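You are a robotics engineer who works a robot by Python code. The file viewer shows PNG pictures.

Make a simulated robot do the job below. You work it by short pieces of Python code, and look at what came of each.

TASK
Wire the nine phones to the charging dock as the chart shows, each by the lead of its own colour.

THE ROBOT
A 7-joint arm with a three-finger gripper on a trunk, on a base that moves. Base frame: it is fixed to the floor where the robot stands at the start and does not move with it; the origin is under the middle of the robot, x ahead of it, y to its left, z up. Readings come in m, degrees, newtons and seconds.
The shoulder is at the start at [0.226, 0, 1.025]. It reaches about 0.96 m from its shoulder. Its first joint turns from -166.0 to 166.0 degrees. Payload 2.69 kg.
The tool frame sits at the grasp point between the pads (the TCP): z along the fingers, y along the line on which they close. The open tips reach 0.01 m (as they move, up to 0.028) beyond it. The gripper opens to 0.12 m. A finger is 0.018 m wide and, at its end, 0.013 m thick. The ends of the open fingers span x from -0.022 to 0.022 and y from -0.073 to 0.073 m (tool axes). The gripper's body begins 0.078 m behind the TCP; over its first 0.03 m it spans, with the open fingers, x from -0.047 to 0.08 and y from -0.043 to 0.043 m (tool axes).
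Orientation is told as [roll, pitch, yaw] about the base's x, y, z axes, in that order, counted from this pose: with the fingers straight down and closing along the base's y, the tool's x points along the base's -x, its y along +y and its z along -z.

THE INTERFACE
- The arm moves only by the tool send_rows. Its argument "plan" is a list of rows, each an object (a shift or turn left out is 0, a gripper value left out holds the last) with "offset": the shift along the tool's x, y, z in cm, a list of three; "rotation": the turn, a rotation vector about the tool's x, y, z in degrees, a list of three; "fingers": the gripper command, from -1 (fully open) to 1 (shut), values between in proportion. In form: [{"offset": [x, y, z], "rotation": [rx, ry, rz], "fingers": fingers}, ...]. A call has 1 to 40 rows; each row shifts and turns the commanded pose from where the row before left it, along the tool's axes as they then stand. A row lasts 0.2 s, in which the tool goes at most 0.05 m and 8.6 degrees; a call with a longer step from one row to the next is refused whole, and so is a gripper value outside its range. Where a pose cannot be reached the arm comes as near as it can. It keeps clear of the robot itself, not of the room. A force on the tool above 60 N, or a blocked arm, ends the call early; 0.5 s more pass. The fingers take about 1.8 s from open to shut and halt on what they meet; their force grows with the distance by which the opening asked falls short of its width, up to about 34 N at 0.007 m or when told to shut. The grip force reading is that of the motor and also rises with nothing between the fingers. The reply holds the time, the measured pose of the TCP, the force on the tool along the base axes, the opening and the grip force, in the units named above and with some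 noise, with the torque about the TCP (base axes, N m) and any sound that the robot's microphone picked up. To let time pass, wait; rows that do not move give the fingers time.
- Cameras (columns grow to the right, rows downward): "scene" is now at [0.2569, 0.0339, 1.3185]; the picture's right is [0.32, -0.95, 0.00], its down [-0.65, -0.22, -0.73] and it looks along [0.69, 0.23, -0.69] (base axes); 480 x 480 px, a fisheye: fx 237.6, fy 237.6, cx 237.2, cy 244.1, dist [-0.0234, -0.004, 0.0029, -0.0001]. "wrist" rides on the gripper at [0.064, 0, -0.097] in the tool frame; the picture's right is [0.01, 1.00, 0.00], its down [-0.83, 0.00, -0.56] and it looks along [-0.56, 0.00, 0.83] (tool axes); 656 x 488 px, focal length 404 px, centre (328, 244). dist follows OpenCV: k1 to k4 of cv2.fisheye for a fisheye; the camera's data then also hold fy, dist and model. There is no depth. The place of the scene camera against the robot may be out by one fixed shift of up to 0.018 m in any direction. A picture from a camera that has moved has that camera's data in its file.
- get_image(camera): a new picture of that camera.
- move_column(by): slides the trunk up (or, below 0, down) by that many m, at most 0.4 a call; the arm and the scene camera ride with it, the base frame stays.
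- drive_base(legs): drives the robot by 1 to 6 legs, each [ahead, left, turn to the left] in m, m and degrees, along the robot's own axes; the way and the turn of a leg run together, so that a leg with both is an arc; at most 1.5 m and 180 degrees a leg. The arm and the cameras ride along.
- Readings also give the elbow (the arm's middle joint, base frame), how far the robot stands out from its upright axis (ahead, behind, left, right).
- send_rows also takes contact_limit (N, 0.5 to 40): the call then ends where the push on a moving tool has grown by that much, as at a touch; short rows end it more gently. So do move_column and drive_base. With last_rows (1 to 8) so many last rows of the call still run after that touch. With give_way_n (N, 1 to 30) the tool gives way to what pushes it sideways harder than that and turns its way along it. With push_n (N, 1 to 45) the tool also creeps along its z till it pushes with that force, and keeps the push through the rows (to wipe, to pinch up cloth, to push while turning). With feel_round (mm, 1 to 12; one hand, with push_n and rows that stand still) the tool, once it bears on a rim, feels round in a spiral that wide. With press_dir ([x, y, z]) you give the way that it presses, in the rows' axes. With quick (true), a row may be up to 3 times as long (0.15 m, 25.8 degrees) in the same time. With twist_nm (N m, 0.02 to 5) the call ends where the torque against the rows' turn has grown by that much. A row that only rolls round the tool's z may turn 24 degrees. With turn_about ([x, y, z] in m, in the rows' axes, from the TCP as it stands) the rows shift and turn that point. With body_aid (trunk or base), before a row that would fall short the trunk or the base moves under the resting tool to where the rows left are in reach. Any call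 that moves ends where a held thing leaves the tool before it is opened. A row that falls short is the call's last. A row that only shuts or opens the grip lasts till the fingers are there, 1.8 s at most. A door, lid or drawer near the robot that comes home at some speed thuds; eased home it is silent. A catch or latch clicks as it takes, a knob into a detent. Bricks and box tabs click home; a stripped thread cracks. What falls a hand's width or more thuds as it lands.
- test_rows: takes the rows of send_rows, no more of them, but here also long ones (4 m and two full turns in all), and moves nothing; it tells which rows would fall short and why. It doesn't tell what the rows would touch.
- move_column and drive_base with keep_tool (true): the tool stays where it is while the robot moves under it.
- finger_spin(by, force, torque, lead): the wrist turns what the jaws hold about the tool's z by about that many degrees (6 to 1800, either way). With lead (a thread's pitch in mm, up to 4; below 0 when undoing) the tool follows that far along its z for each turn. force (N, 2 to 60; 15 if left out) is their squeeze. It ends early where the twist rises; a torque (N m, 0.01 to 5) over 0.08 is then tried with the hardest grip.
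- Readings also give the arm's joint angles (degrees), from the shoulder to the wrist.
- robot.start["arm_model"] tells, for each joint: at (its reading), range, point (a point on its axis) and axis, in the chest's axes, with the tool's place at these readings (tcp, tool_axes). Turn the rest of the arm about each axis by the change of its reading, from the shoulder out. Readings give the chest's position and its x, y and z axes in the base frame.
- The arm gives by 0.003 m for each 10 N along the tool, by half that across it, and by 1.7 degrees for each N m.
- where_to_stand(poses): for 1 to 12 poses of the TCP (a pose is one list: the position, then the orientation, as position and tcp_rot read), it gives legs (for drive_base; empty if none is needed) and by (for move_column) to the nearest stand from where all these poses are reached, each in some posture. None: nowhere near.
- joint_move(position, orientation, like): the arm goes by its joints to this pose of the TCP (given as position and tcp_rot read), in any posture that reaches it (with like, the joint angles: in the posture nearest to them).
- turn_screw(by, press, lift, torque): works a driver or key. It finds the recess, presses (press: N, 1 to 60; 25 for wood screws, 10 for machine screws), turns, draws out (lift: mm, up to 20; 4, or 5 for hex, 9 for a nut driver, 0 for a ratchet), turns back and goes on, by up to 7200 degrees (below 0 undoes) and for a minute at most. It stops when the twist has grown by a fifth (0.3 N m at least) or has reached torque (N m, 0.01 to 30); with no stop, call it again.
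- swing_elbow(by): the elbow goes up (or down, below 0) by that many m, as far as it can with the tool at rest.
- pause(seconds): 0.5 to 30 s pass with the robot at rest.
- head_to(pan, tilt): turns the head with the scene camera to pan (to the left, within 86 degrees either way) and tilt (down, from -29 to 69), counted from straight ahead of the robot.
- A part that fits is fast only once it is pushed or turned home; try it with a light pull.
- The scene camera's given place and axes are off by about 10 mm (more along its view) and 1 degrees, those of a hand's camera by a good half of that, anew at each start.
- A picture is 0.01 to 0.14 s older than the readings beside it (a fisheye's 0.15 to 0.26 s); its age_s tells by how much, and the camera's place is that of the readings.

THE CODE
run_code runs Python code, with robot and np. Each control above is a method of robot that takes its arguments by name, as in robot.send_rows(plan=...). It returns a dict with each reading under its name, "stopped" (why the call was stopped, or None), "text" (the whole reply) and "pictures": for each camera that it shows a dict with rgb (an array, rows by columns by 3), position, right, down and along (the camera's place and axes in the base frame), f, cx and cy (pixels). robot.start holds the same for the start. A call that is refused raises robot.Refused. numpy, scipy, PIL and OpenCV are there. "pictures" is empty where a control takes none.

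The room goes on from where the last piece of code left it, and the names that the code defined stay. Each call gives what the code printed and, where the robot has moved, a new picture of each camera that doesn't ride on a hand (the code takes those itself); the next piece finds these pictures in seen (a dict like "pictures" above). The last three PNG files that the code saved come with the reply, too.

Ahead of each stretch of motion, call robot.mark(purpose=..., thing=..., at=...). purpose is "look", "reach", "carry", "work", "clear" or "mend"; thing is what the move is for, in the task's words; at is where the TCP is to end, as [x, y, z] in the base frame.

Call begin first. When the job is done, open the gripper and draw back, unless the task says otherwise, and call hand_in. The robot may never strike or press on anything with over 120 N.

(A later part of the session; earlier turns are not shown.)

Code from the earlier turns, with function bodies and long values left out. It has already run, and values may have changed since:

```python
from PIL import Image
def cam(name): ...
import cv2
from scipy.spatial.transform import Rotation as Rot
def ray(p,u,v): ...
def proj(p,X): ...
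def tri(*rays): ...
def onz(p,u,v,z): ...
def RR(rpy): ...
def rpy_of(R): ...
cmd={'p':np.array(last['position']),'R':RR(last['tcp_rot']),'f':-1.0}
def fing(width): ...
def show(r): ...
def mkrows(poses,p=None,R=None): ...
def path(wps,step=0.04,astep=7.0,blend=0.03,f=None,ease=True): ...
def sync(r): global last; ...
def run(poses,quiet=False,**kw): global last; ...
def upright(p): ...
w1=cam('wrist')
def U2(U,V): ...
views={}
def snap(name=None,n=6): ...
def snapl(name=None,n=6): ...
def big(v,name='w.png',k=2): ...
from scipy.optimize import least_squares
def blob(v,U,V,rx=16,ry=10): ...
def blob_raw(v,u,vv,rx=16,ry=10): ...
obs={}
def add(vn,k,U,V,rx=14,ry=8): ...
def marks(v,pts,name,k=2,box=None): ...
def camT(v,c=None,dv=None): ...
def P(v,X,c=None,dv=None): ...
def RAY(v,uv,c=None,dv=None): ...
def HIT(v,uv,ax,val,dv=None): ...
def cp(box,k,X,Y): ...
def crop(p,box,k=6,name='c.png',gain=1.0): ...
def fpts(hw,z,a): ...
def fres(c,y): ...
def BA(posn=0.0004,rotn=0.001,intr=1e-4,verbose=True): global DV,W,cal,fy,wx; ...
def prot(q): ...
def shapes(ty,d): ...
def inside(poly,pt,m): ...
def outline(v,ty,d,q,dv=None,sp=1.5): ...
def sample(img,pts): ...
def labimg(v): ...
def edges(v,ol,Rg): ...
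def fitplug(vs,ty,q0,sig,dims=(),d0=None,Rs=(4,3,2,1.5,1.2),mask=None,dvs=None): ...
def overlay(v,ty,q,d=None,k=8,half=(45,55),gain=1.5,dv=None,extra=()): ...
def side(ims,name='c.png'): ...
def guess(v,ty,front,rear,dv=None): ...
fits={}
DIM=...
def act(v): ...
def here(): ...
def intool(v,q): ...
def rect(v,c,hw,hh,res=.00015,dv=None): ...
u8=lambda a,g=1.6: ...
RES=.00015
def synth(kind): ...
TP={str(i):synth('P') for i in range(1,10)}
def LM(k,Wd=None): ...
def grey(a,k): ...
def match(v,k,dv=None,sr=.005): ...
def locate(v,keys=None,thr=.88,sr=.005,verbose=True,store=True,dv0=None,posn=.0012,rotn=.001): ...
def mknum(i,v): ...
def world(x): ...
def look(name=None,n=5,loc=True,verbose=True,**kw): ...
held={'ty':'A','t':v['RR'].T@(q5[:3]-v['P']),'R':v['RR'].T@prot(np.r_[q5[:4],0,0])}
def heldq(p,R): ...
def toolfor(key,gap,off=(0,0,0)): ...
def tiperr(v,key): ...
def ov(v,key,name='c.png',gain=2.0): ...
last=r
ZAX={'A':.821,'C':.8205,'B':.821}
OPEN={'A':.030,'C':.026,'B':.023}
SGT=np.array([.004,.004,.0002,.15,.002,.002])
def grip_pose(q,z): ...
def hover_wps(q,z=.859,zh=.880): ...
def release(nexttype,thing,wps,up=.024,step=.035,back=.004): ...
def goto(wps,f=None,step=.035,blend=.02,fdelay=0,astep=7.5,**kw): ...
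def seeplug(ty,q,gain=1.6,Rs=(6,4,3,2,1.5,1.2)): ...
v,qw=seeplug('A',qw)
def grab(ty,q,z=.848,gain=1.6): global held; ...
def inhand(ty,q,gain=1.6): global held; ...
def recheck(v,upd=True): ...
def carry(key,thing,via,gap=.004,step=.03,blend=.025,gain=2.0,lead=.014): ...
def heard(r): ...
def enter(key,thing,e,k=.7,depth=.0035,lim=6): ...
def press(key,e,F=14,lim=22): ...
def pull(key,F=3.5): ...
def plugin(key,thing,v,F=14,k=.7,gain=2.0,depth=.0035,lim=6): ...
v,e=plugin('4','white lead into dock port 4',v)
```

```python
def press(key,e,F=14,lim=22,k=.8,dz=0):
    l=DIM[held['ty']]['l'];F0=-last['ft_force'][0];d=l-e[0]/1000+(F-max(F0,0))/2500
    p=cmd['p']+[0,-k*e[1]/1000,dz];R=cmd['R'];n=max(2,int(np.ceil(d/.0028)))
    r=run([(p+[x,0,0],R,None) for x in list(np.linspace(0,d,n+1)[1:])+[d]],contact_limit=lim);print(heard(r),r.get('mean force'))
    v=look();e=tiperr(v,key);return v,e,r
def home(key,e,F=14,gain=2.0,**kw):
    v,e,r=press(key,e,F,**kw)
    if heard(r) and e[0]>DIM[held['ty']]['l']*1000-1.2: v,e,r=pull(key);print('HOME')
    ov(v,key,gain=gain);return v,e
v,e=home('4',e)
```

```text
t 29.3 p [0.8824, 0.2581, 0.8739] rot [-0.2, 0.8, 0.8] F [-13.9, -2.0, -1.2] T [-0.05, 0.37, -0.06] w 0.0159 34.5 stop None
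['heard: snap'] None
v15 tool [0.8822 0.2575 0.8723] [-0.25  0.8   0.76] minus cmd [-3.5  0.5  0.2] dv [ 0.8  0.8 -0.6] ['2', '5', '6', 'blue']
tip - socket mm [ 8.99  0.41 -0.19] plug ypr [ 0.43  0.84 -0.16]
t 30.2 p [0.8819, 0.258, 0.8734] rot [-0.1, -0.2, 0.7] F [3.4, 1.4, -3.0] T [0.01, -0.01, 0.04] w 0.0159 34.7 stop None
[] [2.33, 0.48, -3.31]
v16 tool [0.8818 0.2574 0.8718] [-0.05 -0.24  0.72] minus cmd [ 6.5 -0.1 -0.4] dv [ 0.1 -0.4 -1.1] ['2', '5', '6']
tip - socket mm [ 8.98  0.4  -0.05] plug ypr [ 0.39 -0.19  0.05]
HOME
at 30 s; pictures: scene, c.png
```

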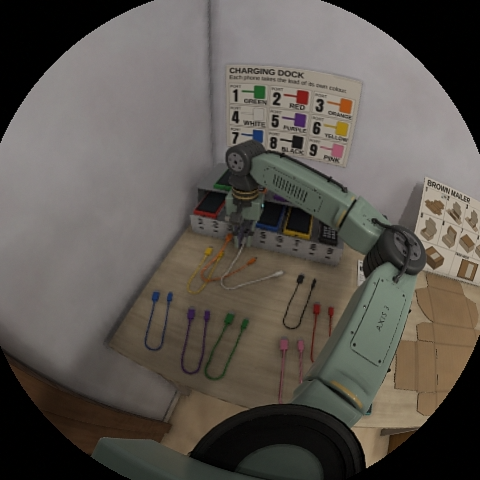

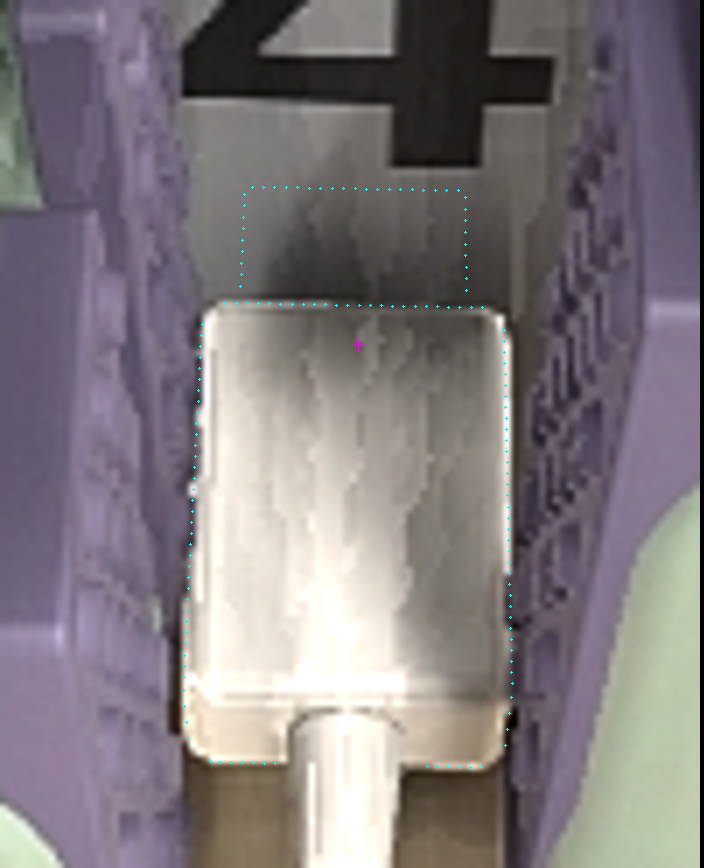

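```python
locate(w1,store=False,posn=.004,rotn=.003,sr=.012,verbose=False)
Q={}
for nm,ty,f_,r_ in [('blueC','C',(79,696),(66,729)),('purA','A',(221,732),(208,776)),('purC','C',(325,718),(320,756)),('grA','A',(465,700),(452,740)),('grC','C',(556,708),(550,742)),('pinkA','A',(796,750),(815,797)),('pinkC','C',(889,740),(910,777)),('redA','A',(881,596),(894,622)),('redC','C',(955,594),(968,617)),('bkA','A',(758,520),(760,543)),('bkB','B',(825,527),(826,547)),('yeA','A',(323,506),(310,527)),('yeC','C',(385,507),(374,526))]:
    q0=guess(w1,ty,f_,r_,w1['dv']);q0[2]=ZAX[ty]
    q,d,e=fitplug([w1],ty,q0,SGT,dvs=[w1['dv']],Rs=(2,1.5,1.2));Q[nm]=q;print(nm,q[:3],round(np.degrees(q[3]),1),round(e,2))
def scene(n=6):
    ps=[cam('scene') for _ in range(n)];s=dict(ps[-1]);s['rgb']=np.mean([p['rgb'] for p in ps],0).round().astype(np.uint8);return s
sc=scene();print(sc['position'],sc['along'])
Image.fromarray(sc['rgb'][220:420,130:370]).resize((1440,1200),Image.BICUBIC).save('s.png')
```

```text
blueC [0.6707 0.3837 0.8205] 20.4 0.26
purA [0.6484 0.3112 0.8209] 16.7 0.28
purC [0.6583 0.2744 0.8205] 16.4 0.23
grA [0.6691 0.2191 0.8209] -1.7 0.25
grC [0.6671 0.1811 0.8205] -1.8 0.16
pinkA [0.6429 0.0856 0.8209] 12.0 0.16
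pinkC [0.6508 0.0486 0.8205] 12.2 0.15
redA [0.7571 0.0253 0.821 ] 3.2 0.22
redC [ 0.759  -0.0126  0.8205] 2.8 0.31
bkA [0.8384 0.0789 0.821 ] -7.8 0.14
bkB [0.8323 0.0409 0.821 ] -8.8 0.12
yeA [0.8537 0.3519 0.821 ] 2.6 0.19
yeC [0.8524 0.3131 0.8205] 1.1 0.17
[0.4161 0.1125 1.3202] [ 0.687   0.2315 -0.6888]
at 30 s; pictures: s.png
```

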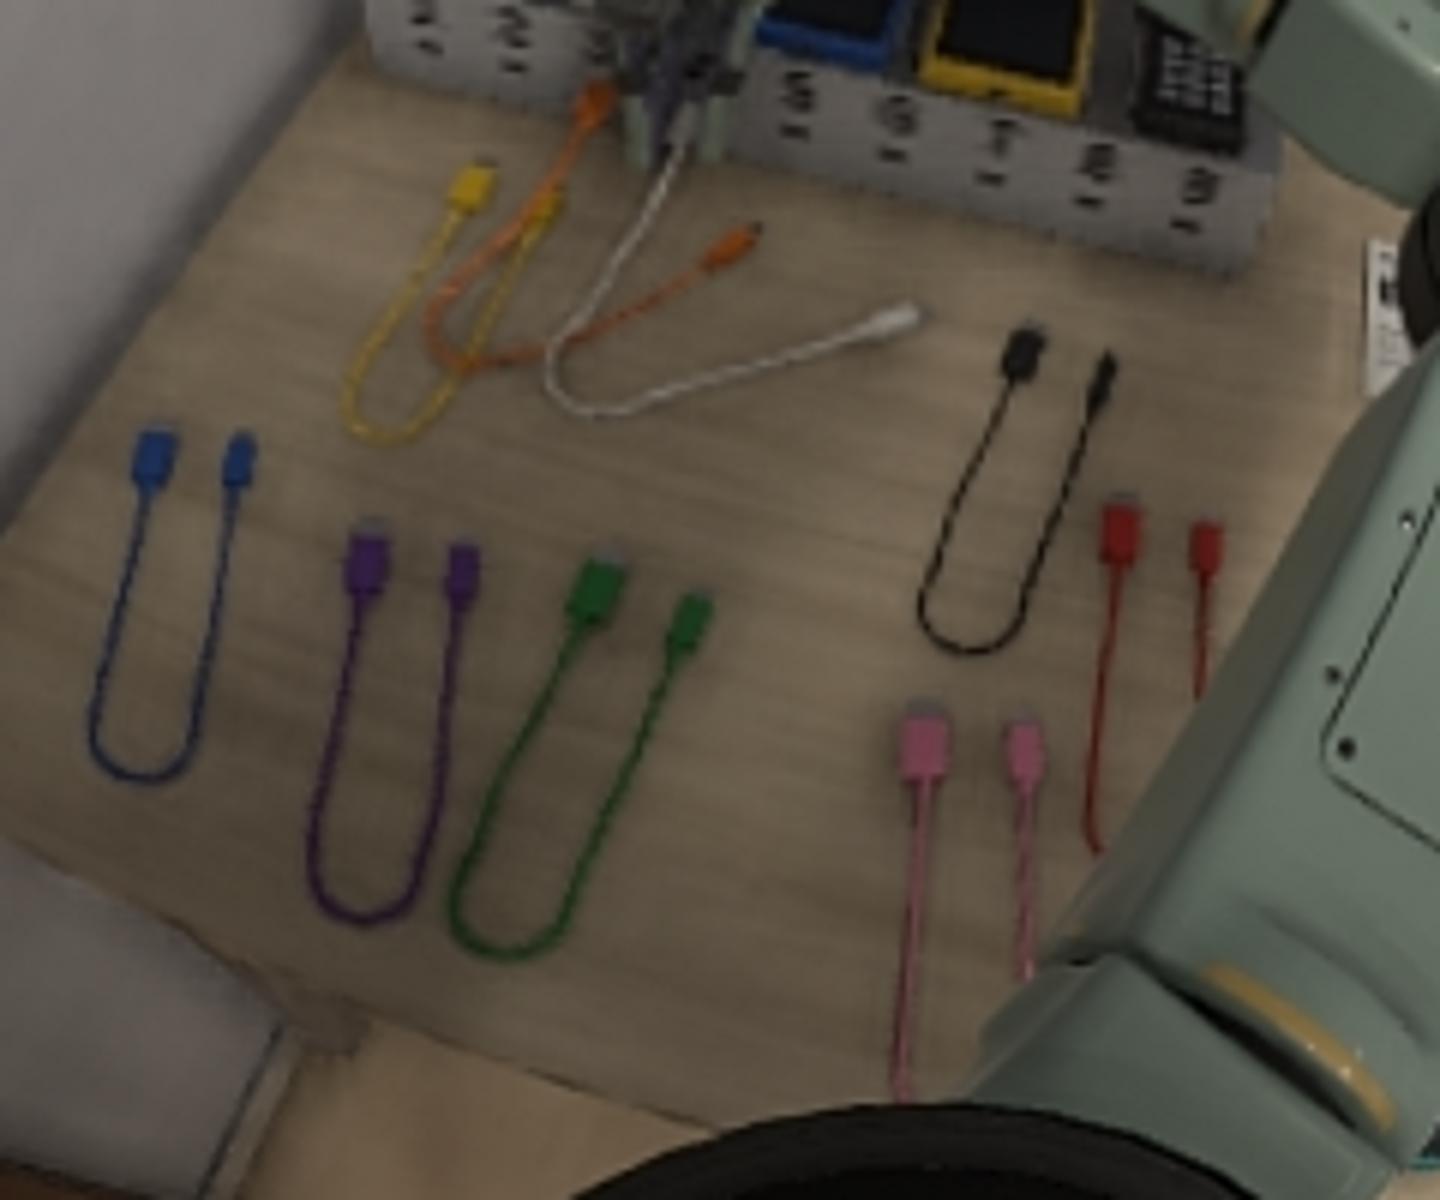

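```python
def PS(s,X,c=None):
    c=scal if c is None else c
    C=np.array([s['right'],s['down'],s['along']]).T;o=s['position']+C@c[:3];C=C@Rot.from_rotvec(c[3:]).as_matrix()
    q=(np.atleast_2d(X)-o)@C;r=np.hypot(q[:,0],q[:,1]);th=np.arctan2(r,q[:,2]);k=s['dist']
    td=th*(1+k[0]*th**2+k[1]*th**4+k[2]*th**6+k[3]*th**8)
    return np.c_[s['cx']+s['f']*td*q[:,0]/r,s['cy']+s['fy']*td*q[:,1]/r]
pts={'blueC':(238,462),'purA':(367,567),'purC':(461,573),'grA':(596,593),'grC':(689,623),'pinkA':(924,745),'pinkC':(1024,752),'redA':(1121,535),'redC':(1206,548),'bkA':(1023,353),'bkB':(1102,380),'yeA':(471,187)}
X=[Q[k][:3]-.0115*prot(Q[k])[:,0] for k in pts];O=list(pts.values())
for k,uv in {'1':(429,47),'2':(516,67),'5':(795,133),'6':(893,156),'7':(990,179),'8':(1089,203),'9':(1186,226)}.items(): X.append(W[k]);O.append(uv)
X=np.array(X);O=(np.array(O)+.5)/6+[130,220]
sol=least_squares(lambda c:np.r_[((PS(sc,X,c)-O)/.3).ravel(),c[:3]/.015,c[3:]/.02],np.zeros(6),x_scale=1e-3);scal=sol.x;print(scal,np.abs(sol.fun[:-6]).max()*.3)
MX0,MY0,MR=.96,.48,.0005
def topmap(name='map.png',z=.822,s=None):
    s=s or scene();xs=MX0-np.arange(1000)*MR;ys=MY0-np.arange(1240)*MR
    yy,xx=np.meshgrid(ys,xs);uv=PS(s,np.c_[xx.ravel(),yy.ravel(),np.full(xx.size,z)]).reshape(1000,1240,2).astype(np.float32)-.5
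    im=u8(cv2.remap(s['rgb'],uv[...,0],uv[...,1],cv2.INTER_CUBIC).astype(float),1.5)
    for x in np.arange(.5,.96,.05):
        j=int((MX0-x)/MR);cv2.putText(im,'%.2f'%x,(2,j+4),0,.45,(0,255,255),1)
        for y in np.arange(-.1,.46,.05): cv2.drawMarker(im,(int((MY0-y)/MR),j),(0,255,255),cv2.MARKER_CROSS,5,1)
    for y in np.arange(-.1,.46,.05): cv2.putText(im,'%.2f'%y,(int((MY0-y)/MR)-16,995),0,.45,(0,255,255),1)
    Image.fromarray(im).save(name);return s
def mapq(ty,front,rear):
    a=np.array([MX0-front[1]*MR,MY0-front[0]*MR]);b=np.array([MX0-rear[1]*MR,MY0-rear[0]*MR])
    return np.array([a[0],a[1],ZAX[ty],np.arctan2(*(a-b)[::-1]),0,0])
topmap(s=sc);
```

```text
[-0.0074  0.0079  0.0079 -0.0025 -0.0009 -0.0088] 0.6072270013561366
at 30 s; pictures: map.png
```

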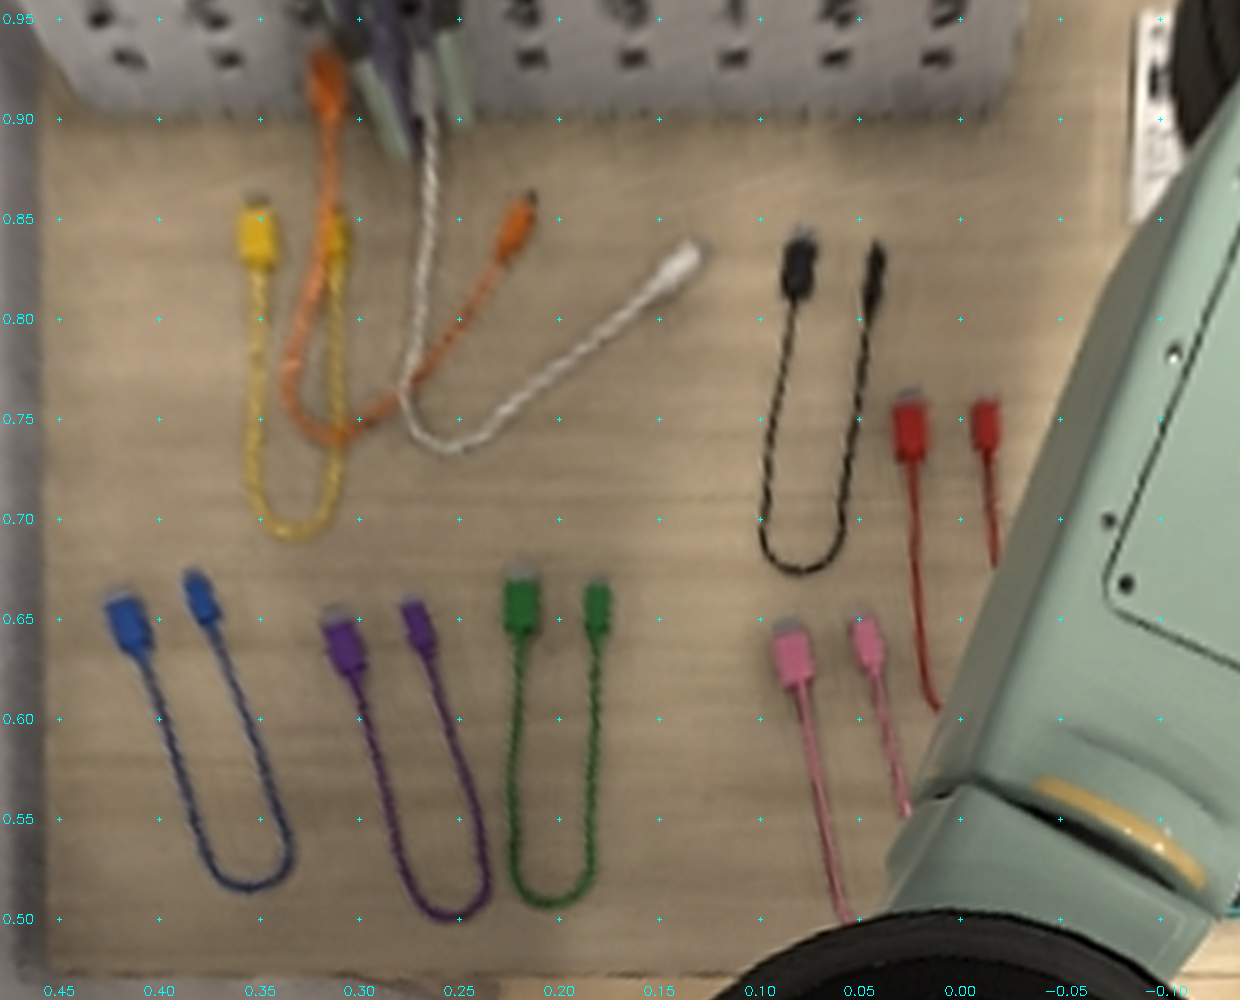

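```python
q=mapq('B',(696,250),(660,280));print(q,np.degrees(q[3]))
wps=release('B','white lead',hover_wps(q,z=.861))
robot.mark(purpose='reach',thing='white lead, phone plug',at=list(grip_pose(q,.848)[0]))
goto(wps,f=fing(OPEN['B']),fdelay=2)
v,q=seeplug('B',q,Rs=(10,6,4,3,2,1.5,1.2))
```

```text
[ 0.835   0.132   0.821  -0.8761  0.      0.    ] -50.19442890773481
t 33.4 p [0.8162, 0.1499, 0.8634] rot [-0.3, 0.1, -50.6] F [0.2, -0.8, 1.0] T [-0.01, -0.04, 0.0] w 0.0228 0.1 stop None
v17 tool [0.8172 0.1492 0.862 ] [ -0.33   0.13 -50.62] minus cmd [-3.  -0.7  1. ] dv [0.  1.1 0. ] ['8', '9']
plug [ 0.8328  0.1326  0.8212 -0.8821  0.0006  0.0003] yaw -50.5 res 0.45 moved [-2.2  0.6  0.2]
at 33 s; pictures: scene, w1.png, c.png
```

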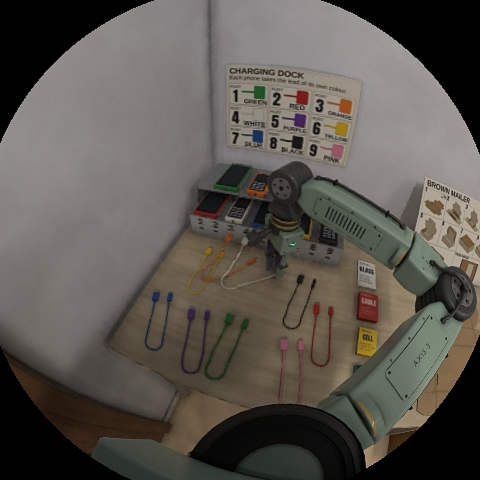

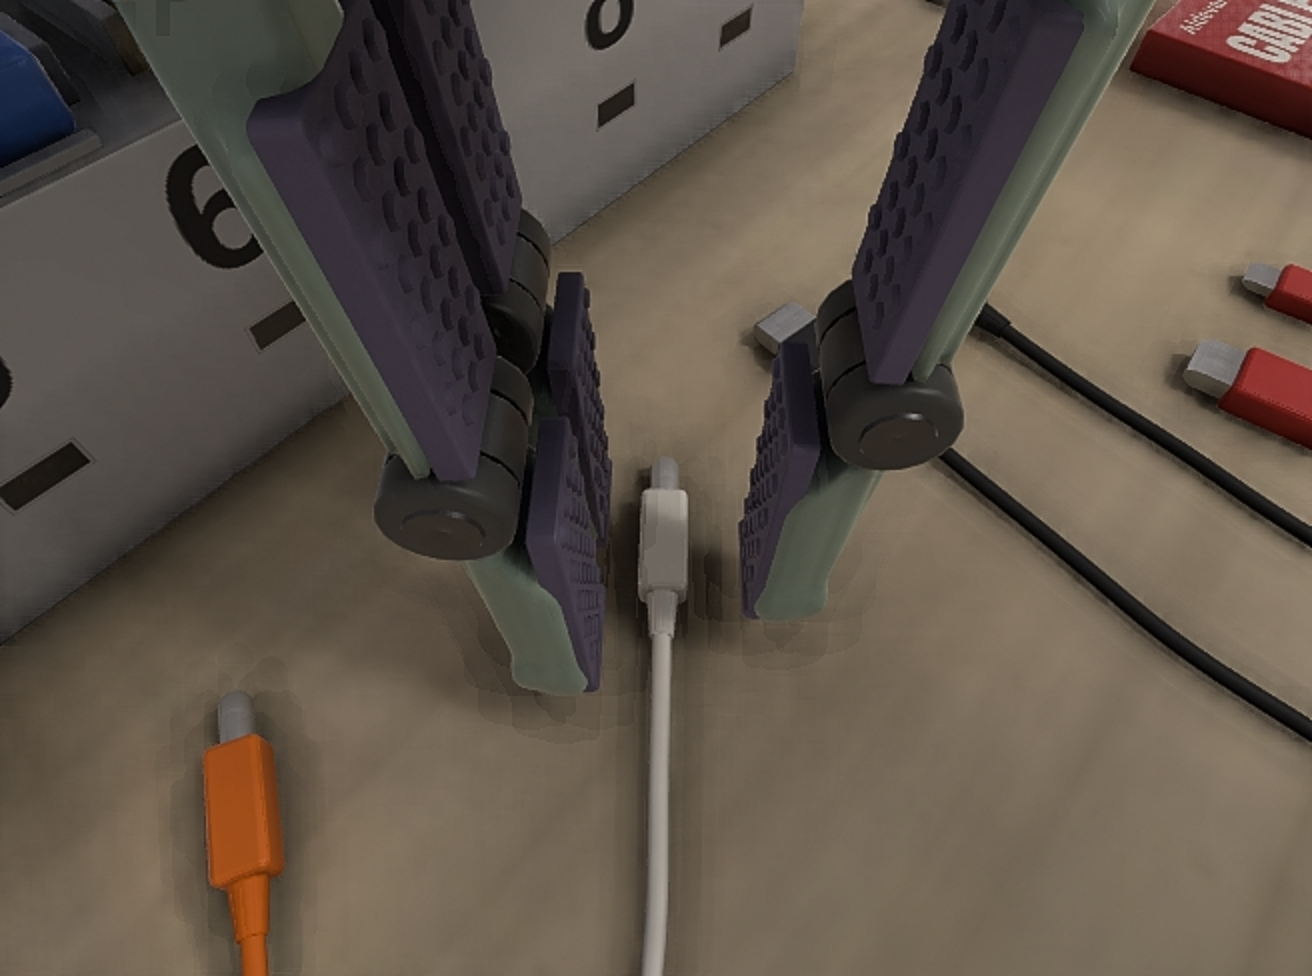

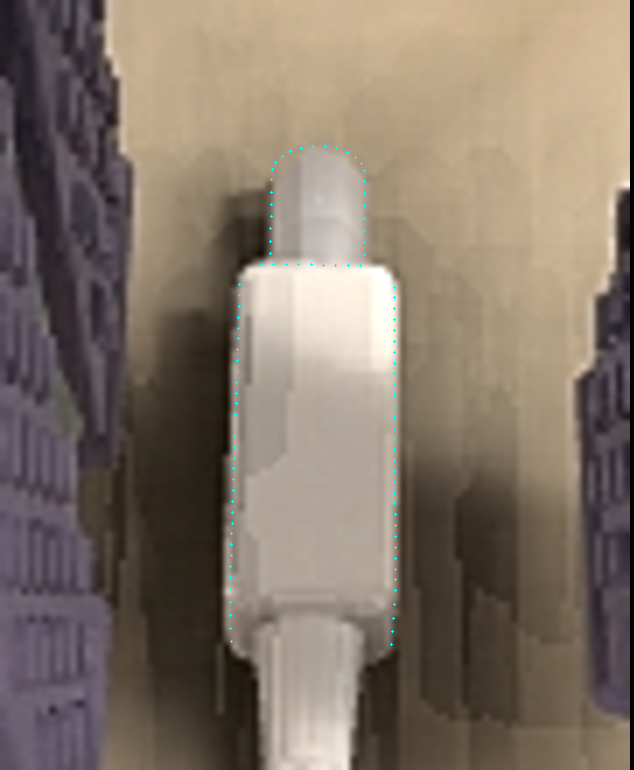

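```python
vs=[views['v13'],views['v17']];locate(views['v17'],thr=.85)
q0=guess(views['v13'],'B',(891,693),(842,798),views['v13']['dv'])
qo,d,e=fitplug(vs,'B',q0,[.004,.004,.002,.2,.002,.002],dims=('L','W','H','l'),dvs=[x['dv'] for x in vs]);print(qo,{k:round(float(x)*1000,2) for k,x in d.items()},e);Q['orB']=qo
vs=[views['a2'],views['a1']]
qq,d,e=fitplug(vs,'B',fits['whB'][0],[.004,.004,.002,.2,.002,.002],dims=('L','W','H','l'),dvs=[x['dv'] for x in vs]);print(qq,{k:round(float(x)*1000,2) for k,x in d.items()},e)
vs=[views[n] for n in('a5','a6','v13')]
qq,d,e=fitplug(vs,'C',Q['yeC'],[.004,.004,.002,.2,.002,.002],dims=('L','W','H','l','w'),dvs=[x['dv'] for x in vs]);print(qq,{k:round(float(x)*1000,2) for k,x in d.items()},e)
vs=[views[n] for n in('a2','a3','a5','a6','v13')]
qq,d,e=fitplug(vs,'A',Q['yeA'],[.004,.004,.002,.2,.002,.002],dims=('L','W','H','l','w'),dvs=[x['dv'] for x in vs]);print(qq,{k:round(float(x)*1000,2) for k,x in d.items()},e);Q['yeA']=qq
```

```text
v17 dv [ 0.01  1.06  0.01 -0.01 -0.    0.03] {'8': (0.99, 0.1, -0.1), '9': (0.94, -0.1, 0.1)}
[ 0.8552  0.2165  0.8214 -0.5179 -0.0003  0.0006] {'L': 21.68, 'W': 8.97, 'H': 6.56, 'l': 8.17, 'w': 5.5, 'h': 5.5} 0.10211446103823521
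[ 0.8274  0.1411  0.8215  0.2106 -0.0001 -0.0001] {'L': 21.44, 'W': 8.84, 'H': 7.38, 'l': 8.77, 'w': 5.5, 'h': 5.5} 0.07950634410783895
[ 0.8523  0.3133  0.8189 -0.0167 -0.0012  0.0006] {'L': 21.34, 'W': 10.55, 'H': 9.21, 'l': 7.1, 'w': 8.97, 'h': 2.6} 0.20051113815099142
[ 0.8525  0.3507  0.8215 -0.0097  0.0022 -0.0012] {'L': 23.56, 'W': 15.56, 'H': 7.56, 'l': 8.6, 'w': 12.01, 'h': 4.5} 0.10414023115395304
at 33 s; pictures: none, as the robot has not moved
```

```python
DIM['B'].update(W=.0089,H=.0075);DIM['A'].update(H=.0076,l=.0087);ZAX={'A':.8215,'B':.8215,'C':.821};ZT=.8177
def inhand(ty,q,gain=1.6):
    global held
    v=look();q0=q.copy();q0[2]=ZAX[ty]+.0001
    yw=np.radians(rpy_of(v['RR'])[2]);n=np.array([-np.sin(yw),np.cos(yw),0]);q0[:3]-=n*((q0[:3]-v['P'])@n);q0[3]=yw-.01
    qq,d,e=fitplug([v],ty,q0,[.002,.002,.0002,.05,.002,.002],dvs=[v['dv']])
    held={'ty':ty,'t':v['RR'].T@(qq[:3]-v['P']),'R':v['RR'].T@prot(np.r_[qq[:4],0,0])}
    print('gripped',qq,'shift mm',((qq-q)[:3]*1000).round(2),'in tool',held['t'],'yaw',round(np.degrees(qq[3]-yw),2),'res',round(e,2),'w',last['grip_width'])
    big(v,'w1.png');side([overlay(v,ty,qq,dv=v['dv'],k=7,gain=gain)]);return v
v=views['v17'];q[2]=.8215;q,d,e=fitplug([v],'B',q,SGT,dvs=[v['dv']])
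v=grab('B',q,z=.8478)
```

```text
t 34.6 p [0.8186, 0.1512, 0.8503] rot [0.2, -0.1, -50.5] F [0.0, -0.4, -0.7] T [-0.03, -0.01, -0.01] w 0.0228 0.0 stop None
t 35.5 p [0.8201, 0.1521, 0.8485] rot [0.2, -0.1, -50.5] F [0.3, -0.8, -1.1] T [-0.01, -0.04, -0.03] w 0.0095 33.6 stop None
v18 tool [0.8212 0.1511 0.8482] [  0.22  -0.13 -50.6 ] minus cmd [3.2 0.4 0.4] dv [ 1.1  0.3 -1.7] ['6', '8']
gripped [ 0.8353  0.1339  0.8216 -0.9011  0.0016  0.0012] shift mm [ 2.54  1.17 -0.1 ] in tool [-0.0221 -0.0002  0.0267] yaw -1.03 res 0.3 w 0.0095
at 36 s; pictures: scene, w1.png, c.png
```

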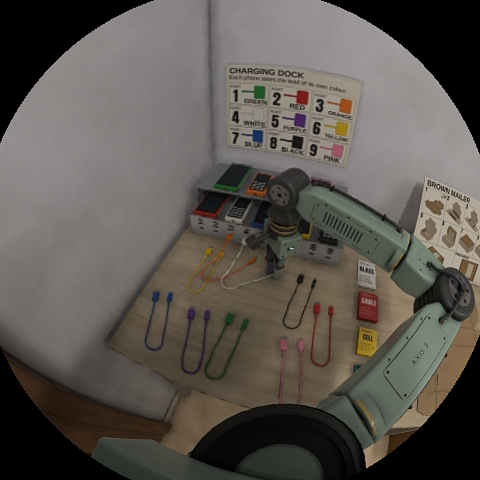

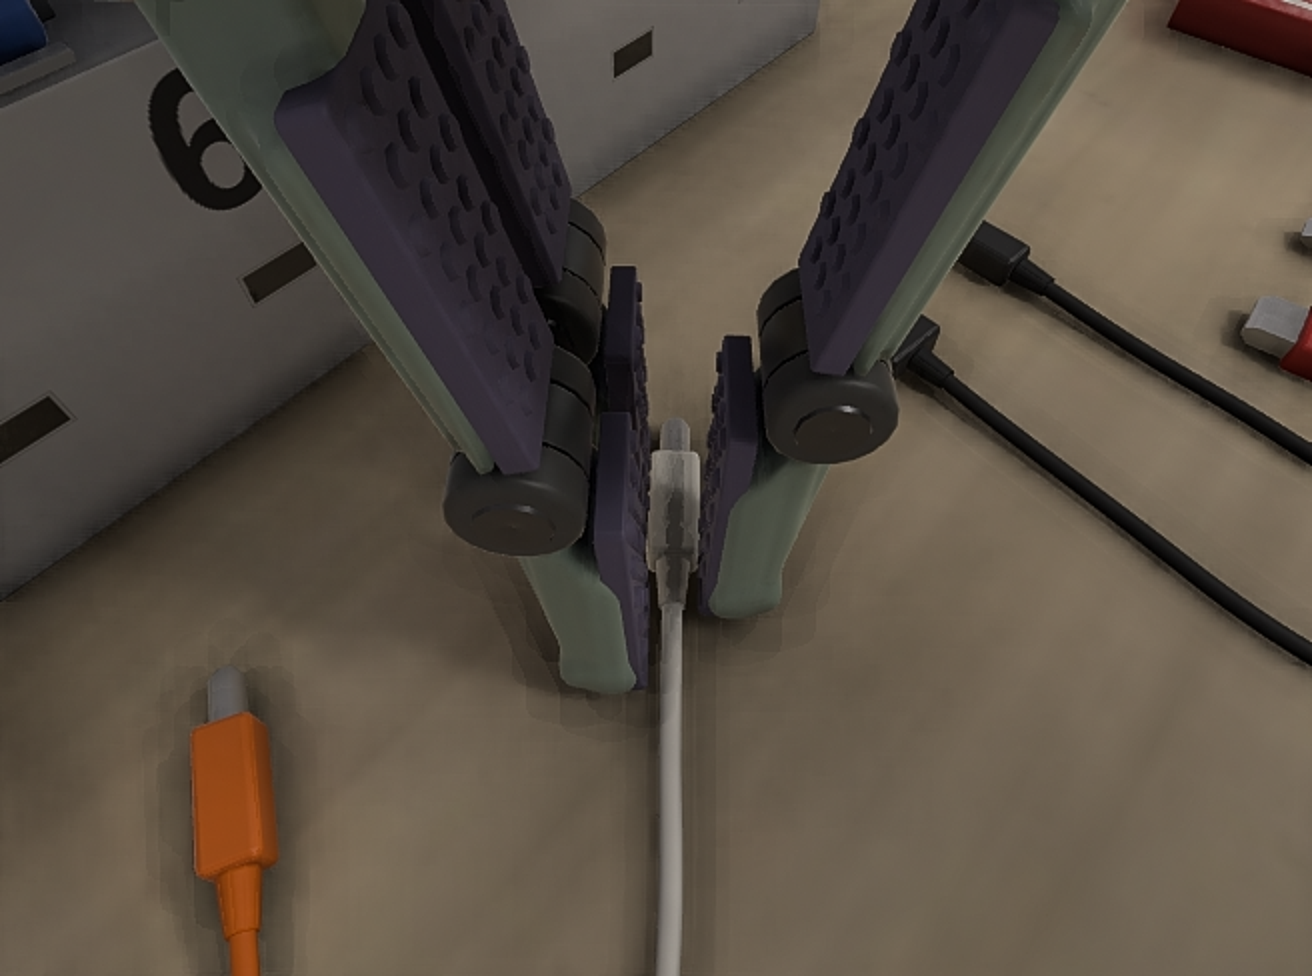

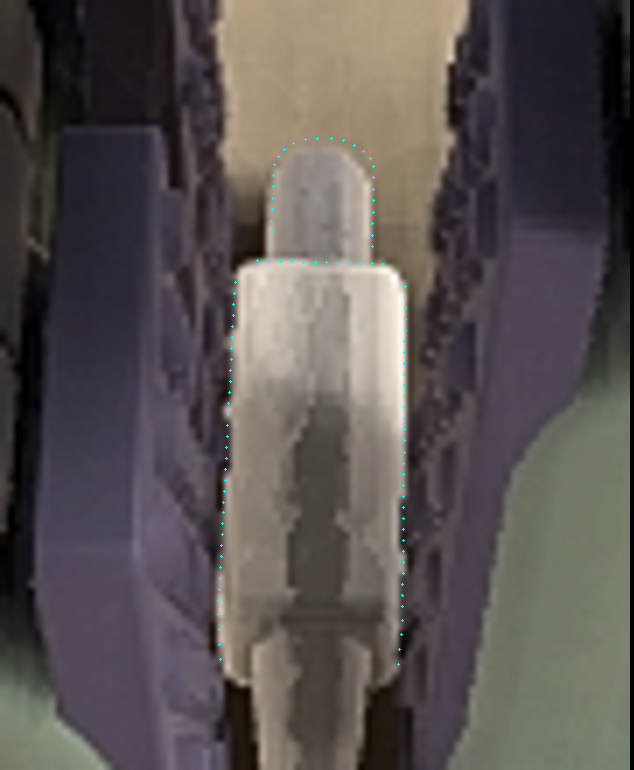

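```python
L30=np.array([(105,0),(365,455),(342,505),(360,545),(440,562),(488,660),(490,685),(575,692),(592,470),(557,275),(525,245),(495,205),(455,0)],float)
L16=np.array([(130,0),(425,455),(412,505),(430,545),(497,562),(537,660),(537,685),(625,692),(630,440),(612,270),(580,240),(548,195),(485,0)],float)
R30=np.array([(962,0),(878,280),(843,310),(835,345),(808,345),(760,530),(765,617),(845,612),(850,570),(908,472),(985,445),(992,400),(985,375),(1165,0)],float)
R16=np.array([(935,0),(825,275),(785,305),(778,340),(750,340),(720,520),(722,612),(802,608),(805,570),(853,467),(920,440),(928,400),(918,372),(1140,0)],float)
def fmask(v):
    if 'mask' not in v:
        m=np.zeros((976,1312),np.uint8);wd=v.get('w',.12)
        if wd<.045:
            t=(wd*1000-16)/14
            for a,b in((L16,L30),(R16,R30)): cv2.fillPoly(m,[np.round(a+(b-a)*t).astype(np.int32)],1)
            if v.get('holding'): m[408:620,620:730]=1
            m=cv2.dilate(m,np.ones((9,9),np.uint8))
        m=1-m[::2,::2][::-1,::-1];m[:2]=0;m[-2:]=0;m[:,:2]=0;m[:,-2:]=0
        v['mask']=np.repeat(m[...,None],3,2).astype(np.float32)
    return v['mask']
def match(v,k,dv=None,sr=.005):
    t=TP[k];c=LM(k);uv=P(v,c,dv=dv);o,C=camT(v,dv=dv)
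    if (c-o)@C[:,2]<.03 or not(-5<uv[0]<661 and -5<uv[1]<493): return None,0
    n=int(round(sr/RES));hw,hh=(t.shape[1]//2+n)*RES,(t.shape[0]//2+n)*RES
    a=grey(rect(v,c,hw,hh,RES,dv),k);mk=rect(dict(v,rgb=fmask(v)),c,hw,hh,RES,dv)[...,0]>.9
    mk=mk.astype(np.float32);a=(a-a.mean())*mk;one=np.ones_like(t);t=t-t.mean()
    cc=lambda x,y:cv2.matchTemplate(x.astype(np.float32),y.astype(np.float32),cv2.TM_CCORR).astype(float)
    N=cc(mk,one)+1e-6;sa=cc(a,one);st=cc(mk,t);vt=cc(mk,t*t)-st*st/N
    m=(cc(a,t)-sa*st/N)/np.sqrt(np.maximum(cc(a*a,one)-sa*sa/N,1e-3)*np.maximum(vt,1e-6))
    ok=(N>.42*t.size)&(vt>.35*(t*t).sum())
    if not ok.any(): return None,0
    j,i=np.unravel_index(np.where(ok,m,-1).argmax(),m.shape)
    if min(i,j)==0 or i==m.shape[1]-1 or j==m.shape[0]-1 or m[j,i]<m[j-1:j+2,i-1:i+2].max(): return None,0
    sub=lambda a_,b_,c_:.5*(a_-c_)/(a_-2*b_+c_-1e-9)
    dy=-(i-n+sub(*m[j,i-1:i+2]))*RES;dz=-(j-n+sub(*m[j-1:j+2,i]))*RES
    return P(v,c+[-wx[4]*dy,dy,dz],dv=dv),float(m.max(where=ok,initial=0))
filled={'3','4'}
_snap=snap
def snap(name=None,n=6):
    v=_snap(name,n);v['w']=last['grip_width'];v['holding']=last['grasp_force']>15;v['filled']=set(filled);return v
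_loc=locate
def locate(v,keys=None,**kw): return _loc(v,keys=keys or [k for k in TP if k not in v.get('filled',())],**kw)
for n,wd,h,fl in [('a3',.03,0,''),('a4',.03,0,''),('a5',.016,1,''),('a6',.016,1,''),('v11',.03,0,'3'),('v12',.016,1,'3'),('v13',.016,1,'3'),('v16',.016,1,'34'),('v17',.0228,0,'34'),('v18',.0095,1,'34')]:
    views[n].update(w=wd,holding=h,filled=set(fl));views[n].pop('mask',None);locate(views[n])
v=views['v17'];q,d,e=fitplug([v],'B',q,SGT,dvs=[v['dv']]);print(q)
v=inhand('B',q)
```

```text
a3 dv [ 0.28  1.11  0.13 -0.31 -0.15 -0.4 ] {'1': (0.99, -0.1, 0.1), '4': (0.98, -0.0, 0.0), '6': (0.99, 0.1, -0.0), 'n4': (0.96, 0.2, -0.1), 'n6': (0.98, -0.2, 0.1)}
a4 dv [-0.34  0.42  0.48  0.26 -0.1  -0.14] {'4': (0.98, -0.1, 0.1), '6': (0.99, 0.1, -0.1), 'n4': (0.95, 0.1, -0.0), 'n6': (0.98, -0.1, -0.0)}
a5 dv [-0.32 -0.14 -1.77 -0.45  0.07 -0.31] {'2': (0.98, -0.1, 0.0), '4': (0.98, 0.1, 0.0), '6': (0.99, 0.1, -0.0), 'n4': (0.96, 0.1, -0.1), 'n6': (0.98, -0.2, 0.1)}
a6 dv [ 1.05  0.23 -0.65 -1.32 -0.07  1.32] {'1': (0.99, 0.1, -0.3), '3': (0.92, -0.1, 0.1), '4': (0.99, 0.1, 0.1), '5': (0.99, 0.1, 0.1), 'red': (0.87, -0.1, -0.0), 'white': (0.81, 0.3, -0.0), 'n3': (0.94, -0.1, 0.0), 'n4': (0.96, -0.2, -0.2), 'n5': (0.99, -0.1, 0.1)}
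v11 dv [ 0.7   0.52 -0.68 -0.56  0.06  0.04] {'2': (0.99, -0.0, -0.0), '5': (0.98, -0.1, -0.1), '6': (0.98, -0.2, -0.0), '8': (0.99, -0.0, -0.0), 'n6': (0.98, 0.3, 0.1)}
v12 dv [ 0.17 -0.23 -0.65 -0.08  0.06  0.05] {'5': (0.99, 0.0, -0.0), '6': (0.98, -0.1, 0.0), '7': (0.99, 0.1, 0.0)}
v13 dv [-0.17  0.92 -1.03 -0.5  -0.3   0.17] {'2': (0.99, -0.2, 0.1), '4': (0.9, 0.3, 0.1), '6': (0.99, 0.1, 0.1), 'n2': (0.96, 0.1, -0.2), 'n5': (0.97, -0.1, -0.1), 'n6': (0.98, -0.2, -0.0)}
v16 dv [-0.06 -0.29 -1.04 -0.32 -0.2  -1.02] {'2': (0.99, -0.1, 0.2), '5': (0.98, -0.0, 0.0), '6': (0.99, 0.1, 0.1), 'blue': (0.86, 0.3, 0.0), 'n2': (0.96, 0.1, -0.1), 'n5': (0.97, -0.1, -0.2), 'n6': (0.99, -0.3, -0.1)}
v17 dv [ 0.24  0.96 -0.04  0.55  0.03 -0.39] {'5': (0.98, 0.0, 0.0), '6': (0.98, -0.1, 0.1), '8': (0.99, -0.0, -0.0), '9': (0.98, -0.1, -0.1), 'n6': (0.95, 0.1, -0.0)}
v18 dv [ 0.71  0.58 -1.43  0.29  0.14  0.41] {'5': (0.98, 0.0, -0.1), '6': (0.98, -0.2, 0.1), '8': (0.99, 0.1, -0.1), 'n6': (0.95, 0.1, 0.1)}
[ 0.8328  0.1328  0.8219 -0.8879  0.0019  0.0008]
v19 tool [0.8209 0.1514 0.8485] [  0.21  -0.13 -50.58] minus cmd [-0.4  0.3  0.3] dv [ 0.7  0.6 -1.4] ['5', '6', '8', 'n6']
gripped [ 0.835   0.134   0.8216 -0.9013  0.0022  0.0015] shift mm [ 2.21  1.22 -0.26] in tool [-0.0223 -0.0002  0.027 ] yaw -1.06 res 0.31 w 0.0095
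at 36 s; pictures: w1.png, c.png
```

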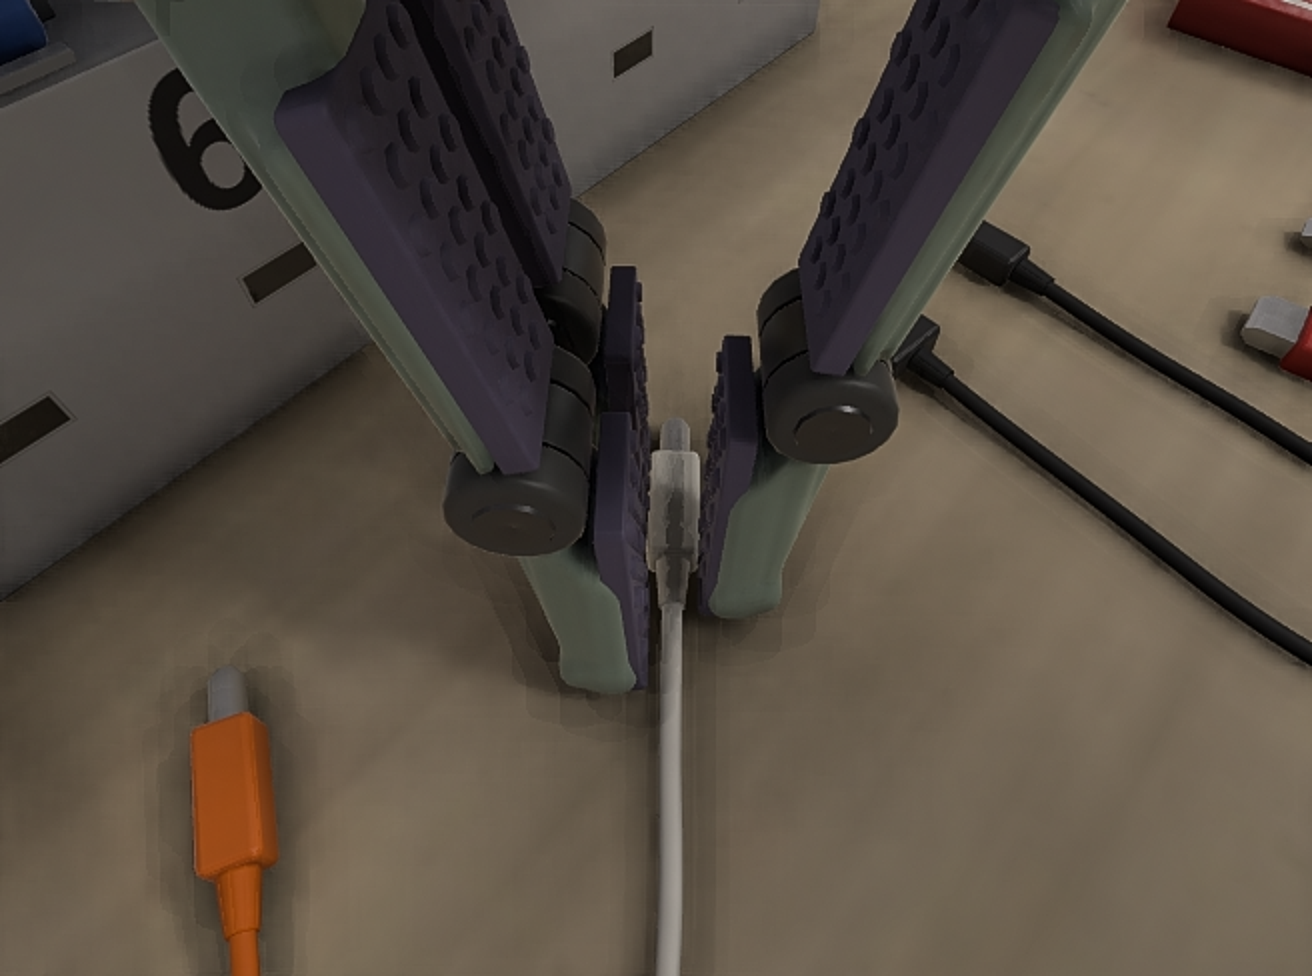

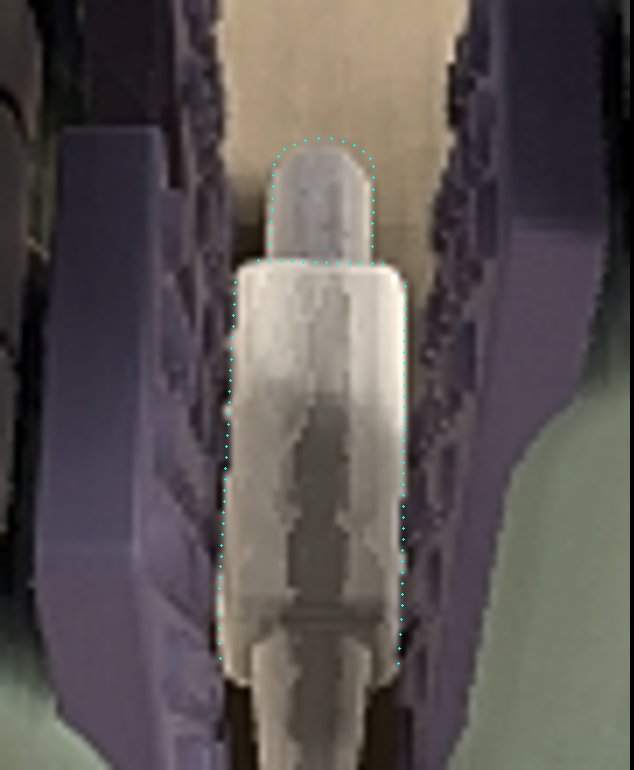

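```python
for k in list(obs):
    if k[0] not in('look','a1','a2','a3','a4','a5','a6','v11','v12','v13','v16','v17','v18'): del obs[k]
BA(posn=.001,verbose=1)
v=inhand('B',q)
v=carry('white','white lead to the white phone',[(cmd['p']+[-.003,.006,.04],[0,0,-45]),([.835,.26,.925],[0,0,-8])],gap=.005)
```

```text
rms px 0.07598381976041889 cost 42.81573689500222
cal [ 0.0016 -0.0023 -0.0007 -0.0048  0.0113 -0.0088  0.     -0.    ] 
 sd [0.0002 0.0003 0.0006 0.0009 0.001  0.0012 0.0001 0.0001]
wx [0.9052 0.2089 0.8464 0.0482 0.0019 0.9086 0.8956 0.9673 0.9607 0.3894 0.2992 0.2091 0.1189 0.02   0.3447 0.2543 0.1639 0.0736 0.0007] 
 sd [0.0004 0.0003 0.0007 0.     0.0015 0.0005 0.0007 0.0016 0.0008 0.0004 0.0003 0.0003 0.0004 0.05   0.0006 0.0004 0.0005 0.0007 0.    ] 
fy [ 0.0088 -0.0003  0.0093  0.0272]
v20 tool [0.8207 0.1511 0.849 ] [  0.24  -0.1  -50.6 ] minus cmd [-0.2 -0.3  0.5] dv [ 0.5  0.3 -0.9] ['5', '6', '8', 'n6']
gripped [ 0.8351  0.1334  0.8216 -0.9032  0.0023  0.0014] shift mm [ 2.3   0.63 -0.22] in tool [-0.0227 -0.0002  0.0274] yaw -1.15 res 0.31 w 0.0095
t 37.9 p [0.8712, 0.2989, 0.9243] rot [0.4, -0.1, 1.1] F [0.4, -0.1, -0.2] T [0.03, -0.01, -0.01] w 0.0095 34.3 stop None
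v21 tool [0.8707 0.2984 0.9237] [ 0.46 -0.12  1.08] minus cmd [-1.1 -0.4  0. ] dv [ 0.3 -0.2 -0.1] ['1', '2', '5', '6', 'red', 'white', 'blue', 'n2', 'n4', 'n5']
tip - socket mm [-6.1  -0.38  0.01] plug ypr [-0.08 -0.02  0.22]
in-hand shift mm [ 0.16 -0.21  0.  ] yaw -0.78 res 0.25
at 38 s; pictures: scene, w1.png, c.png
```

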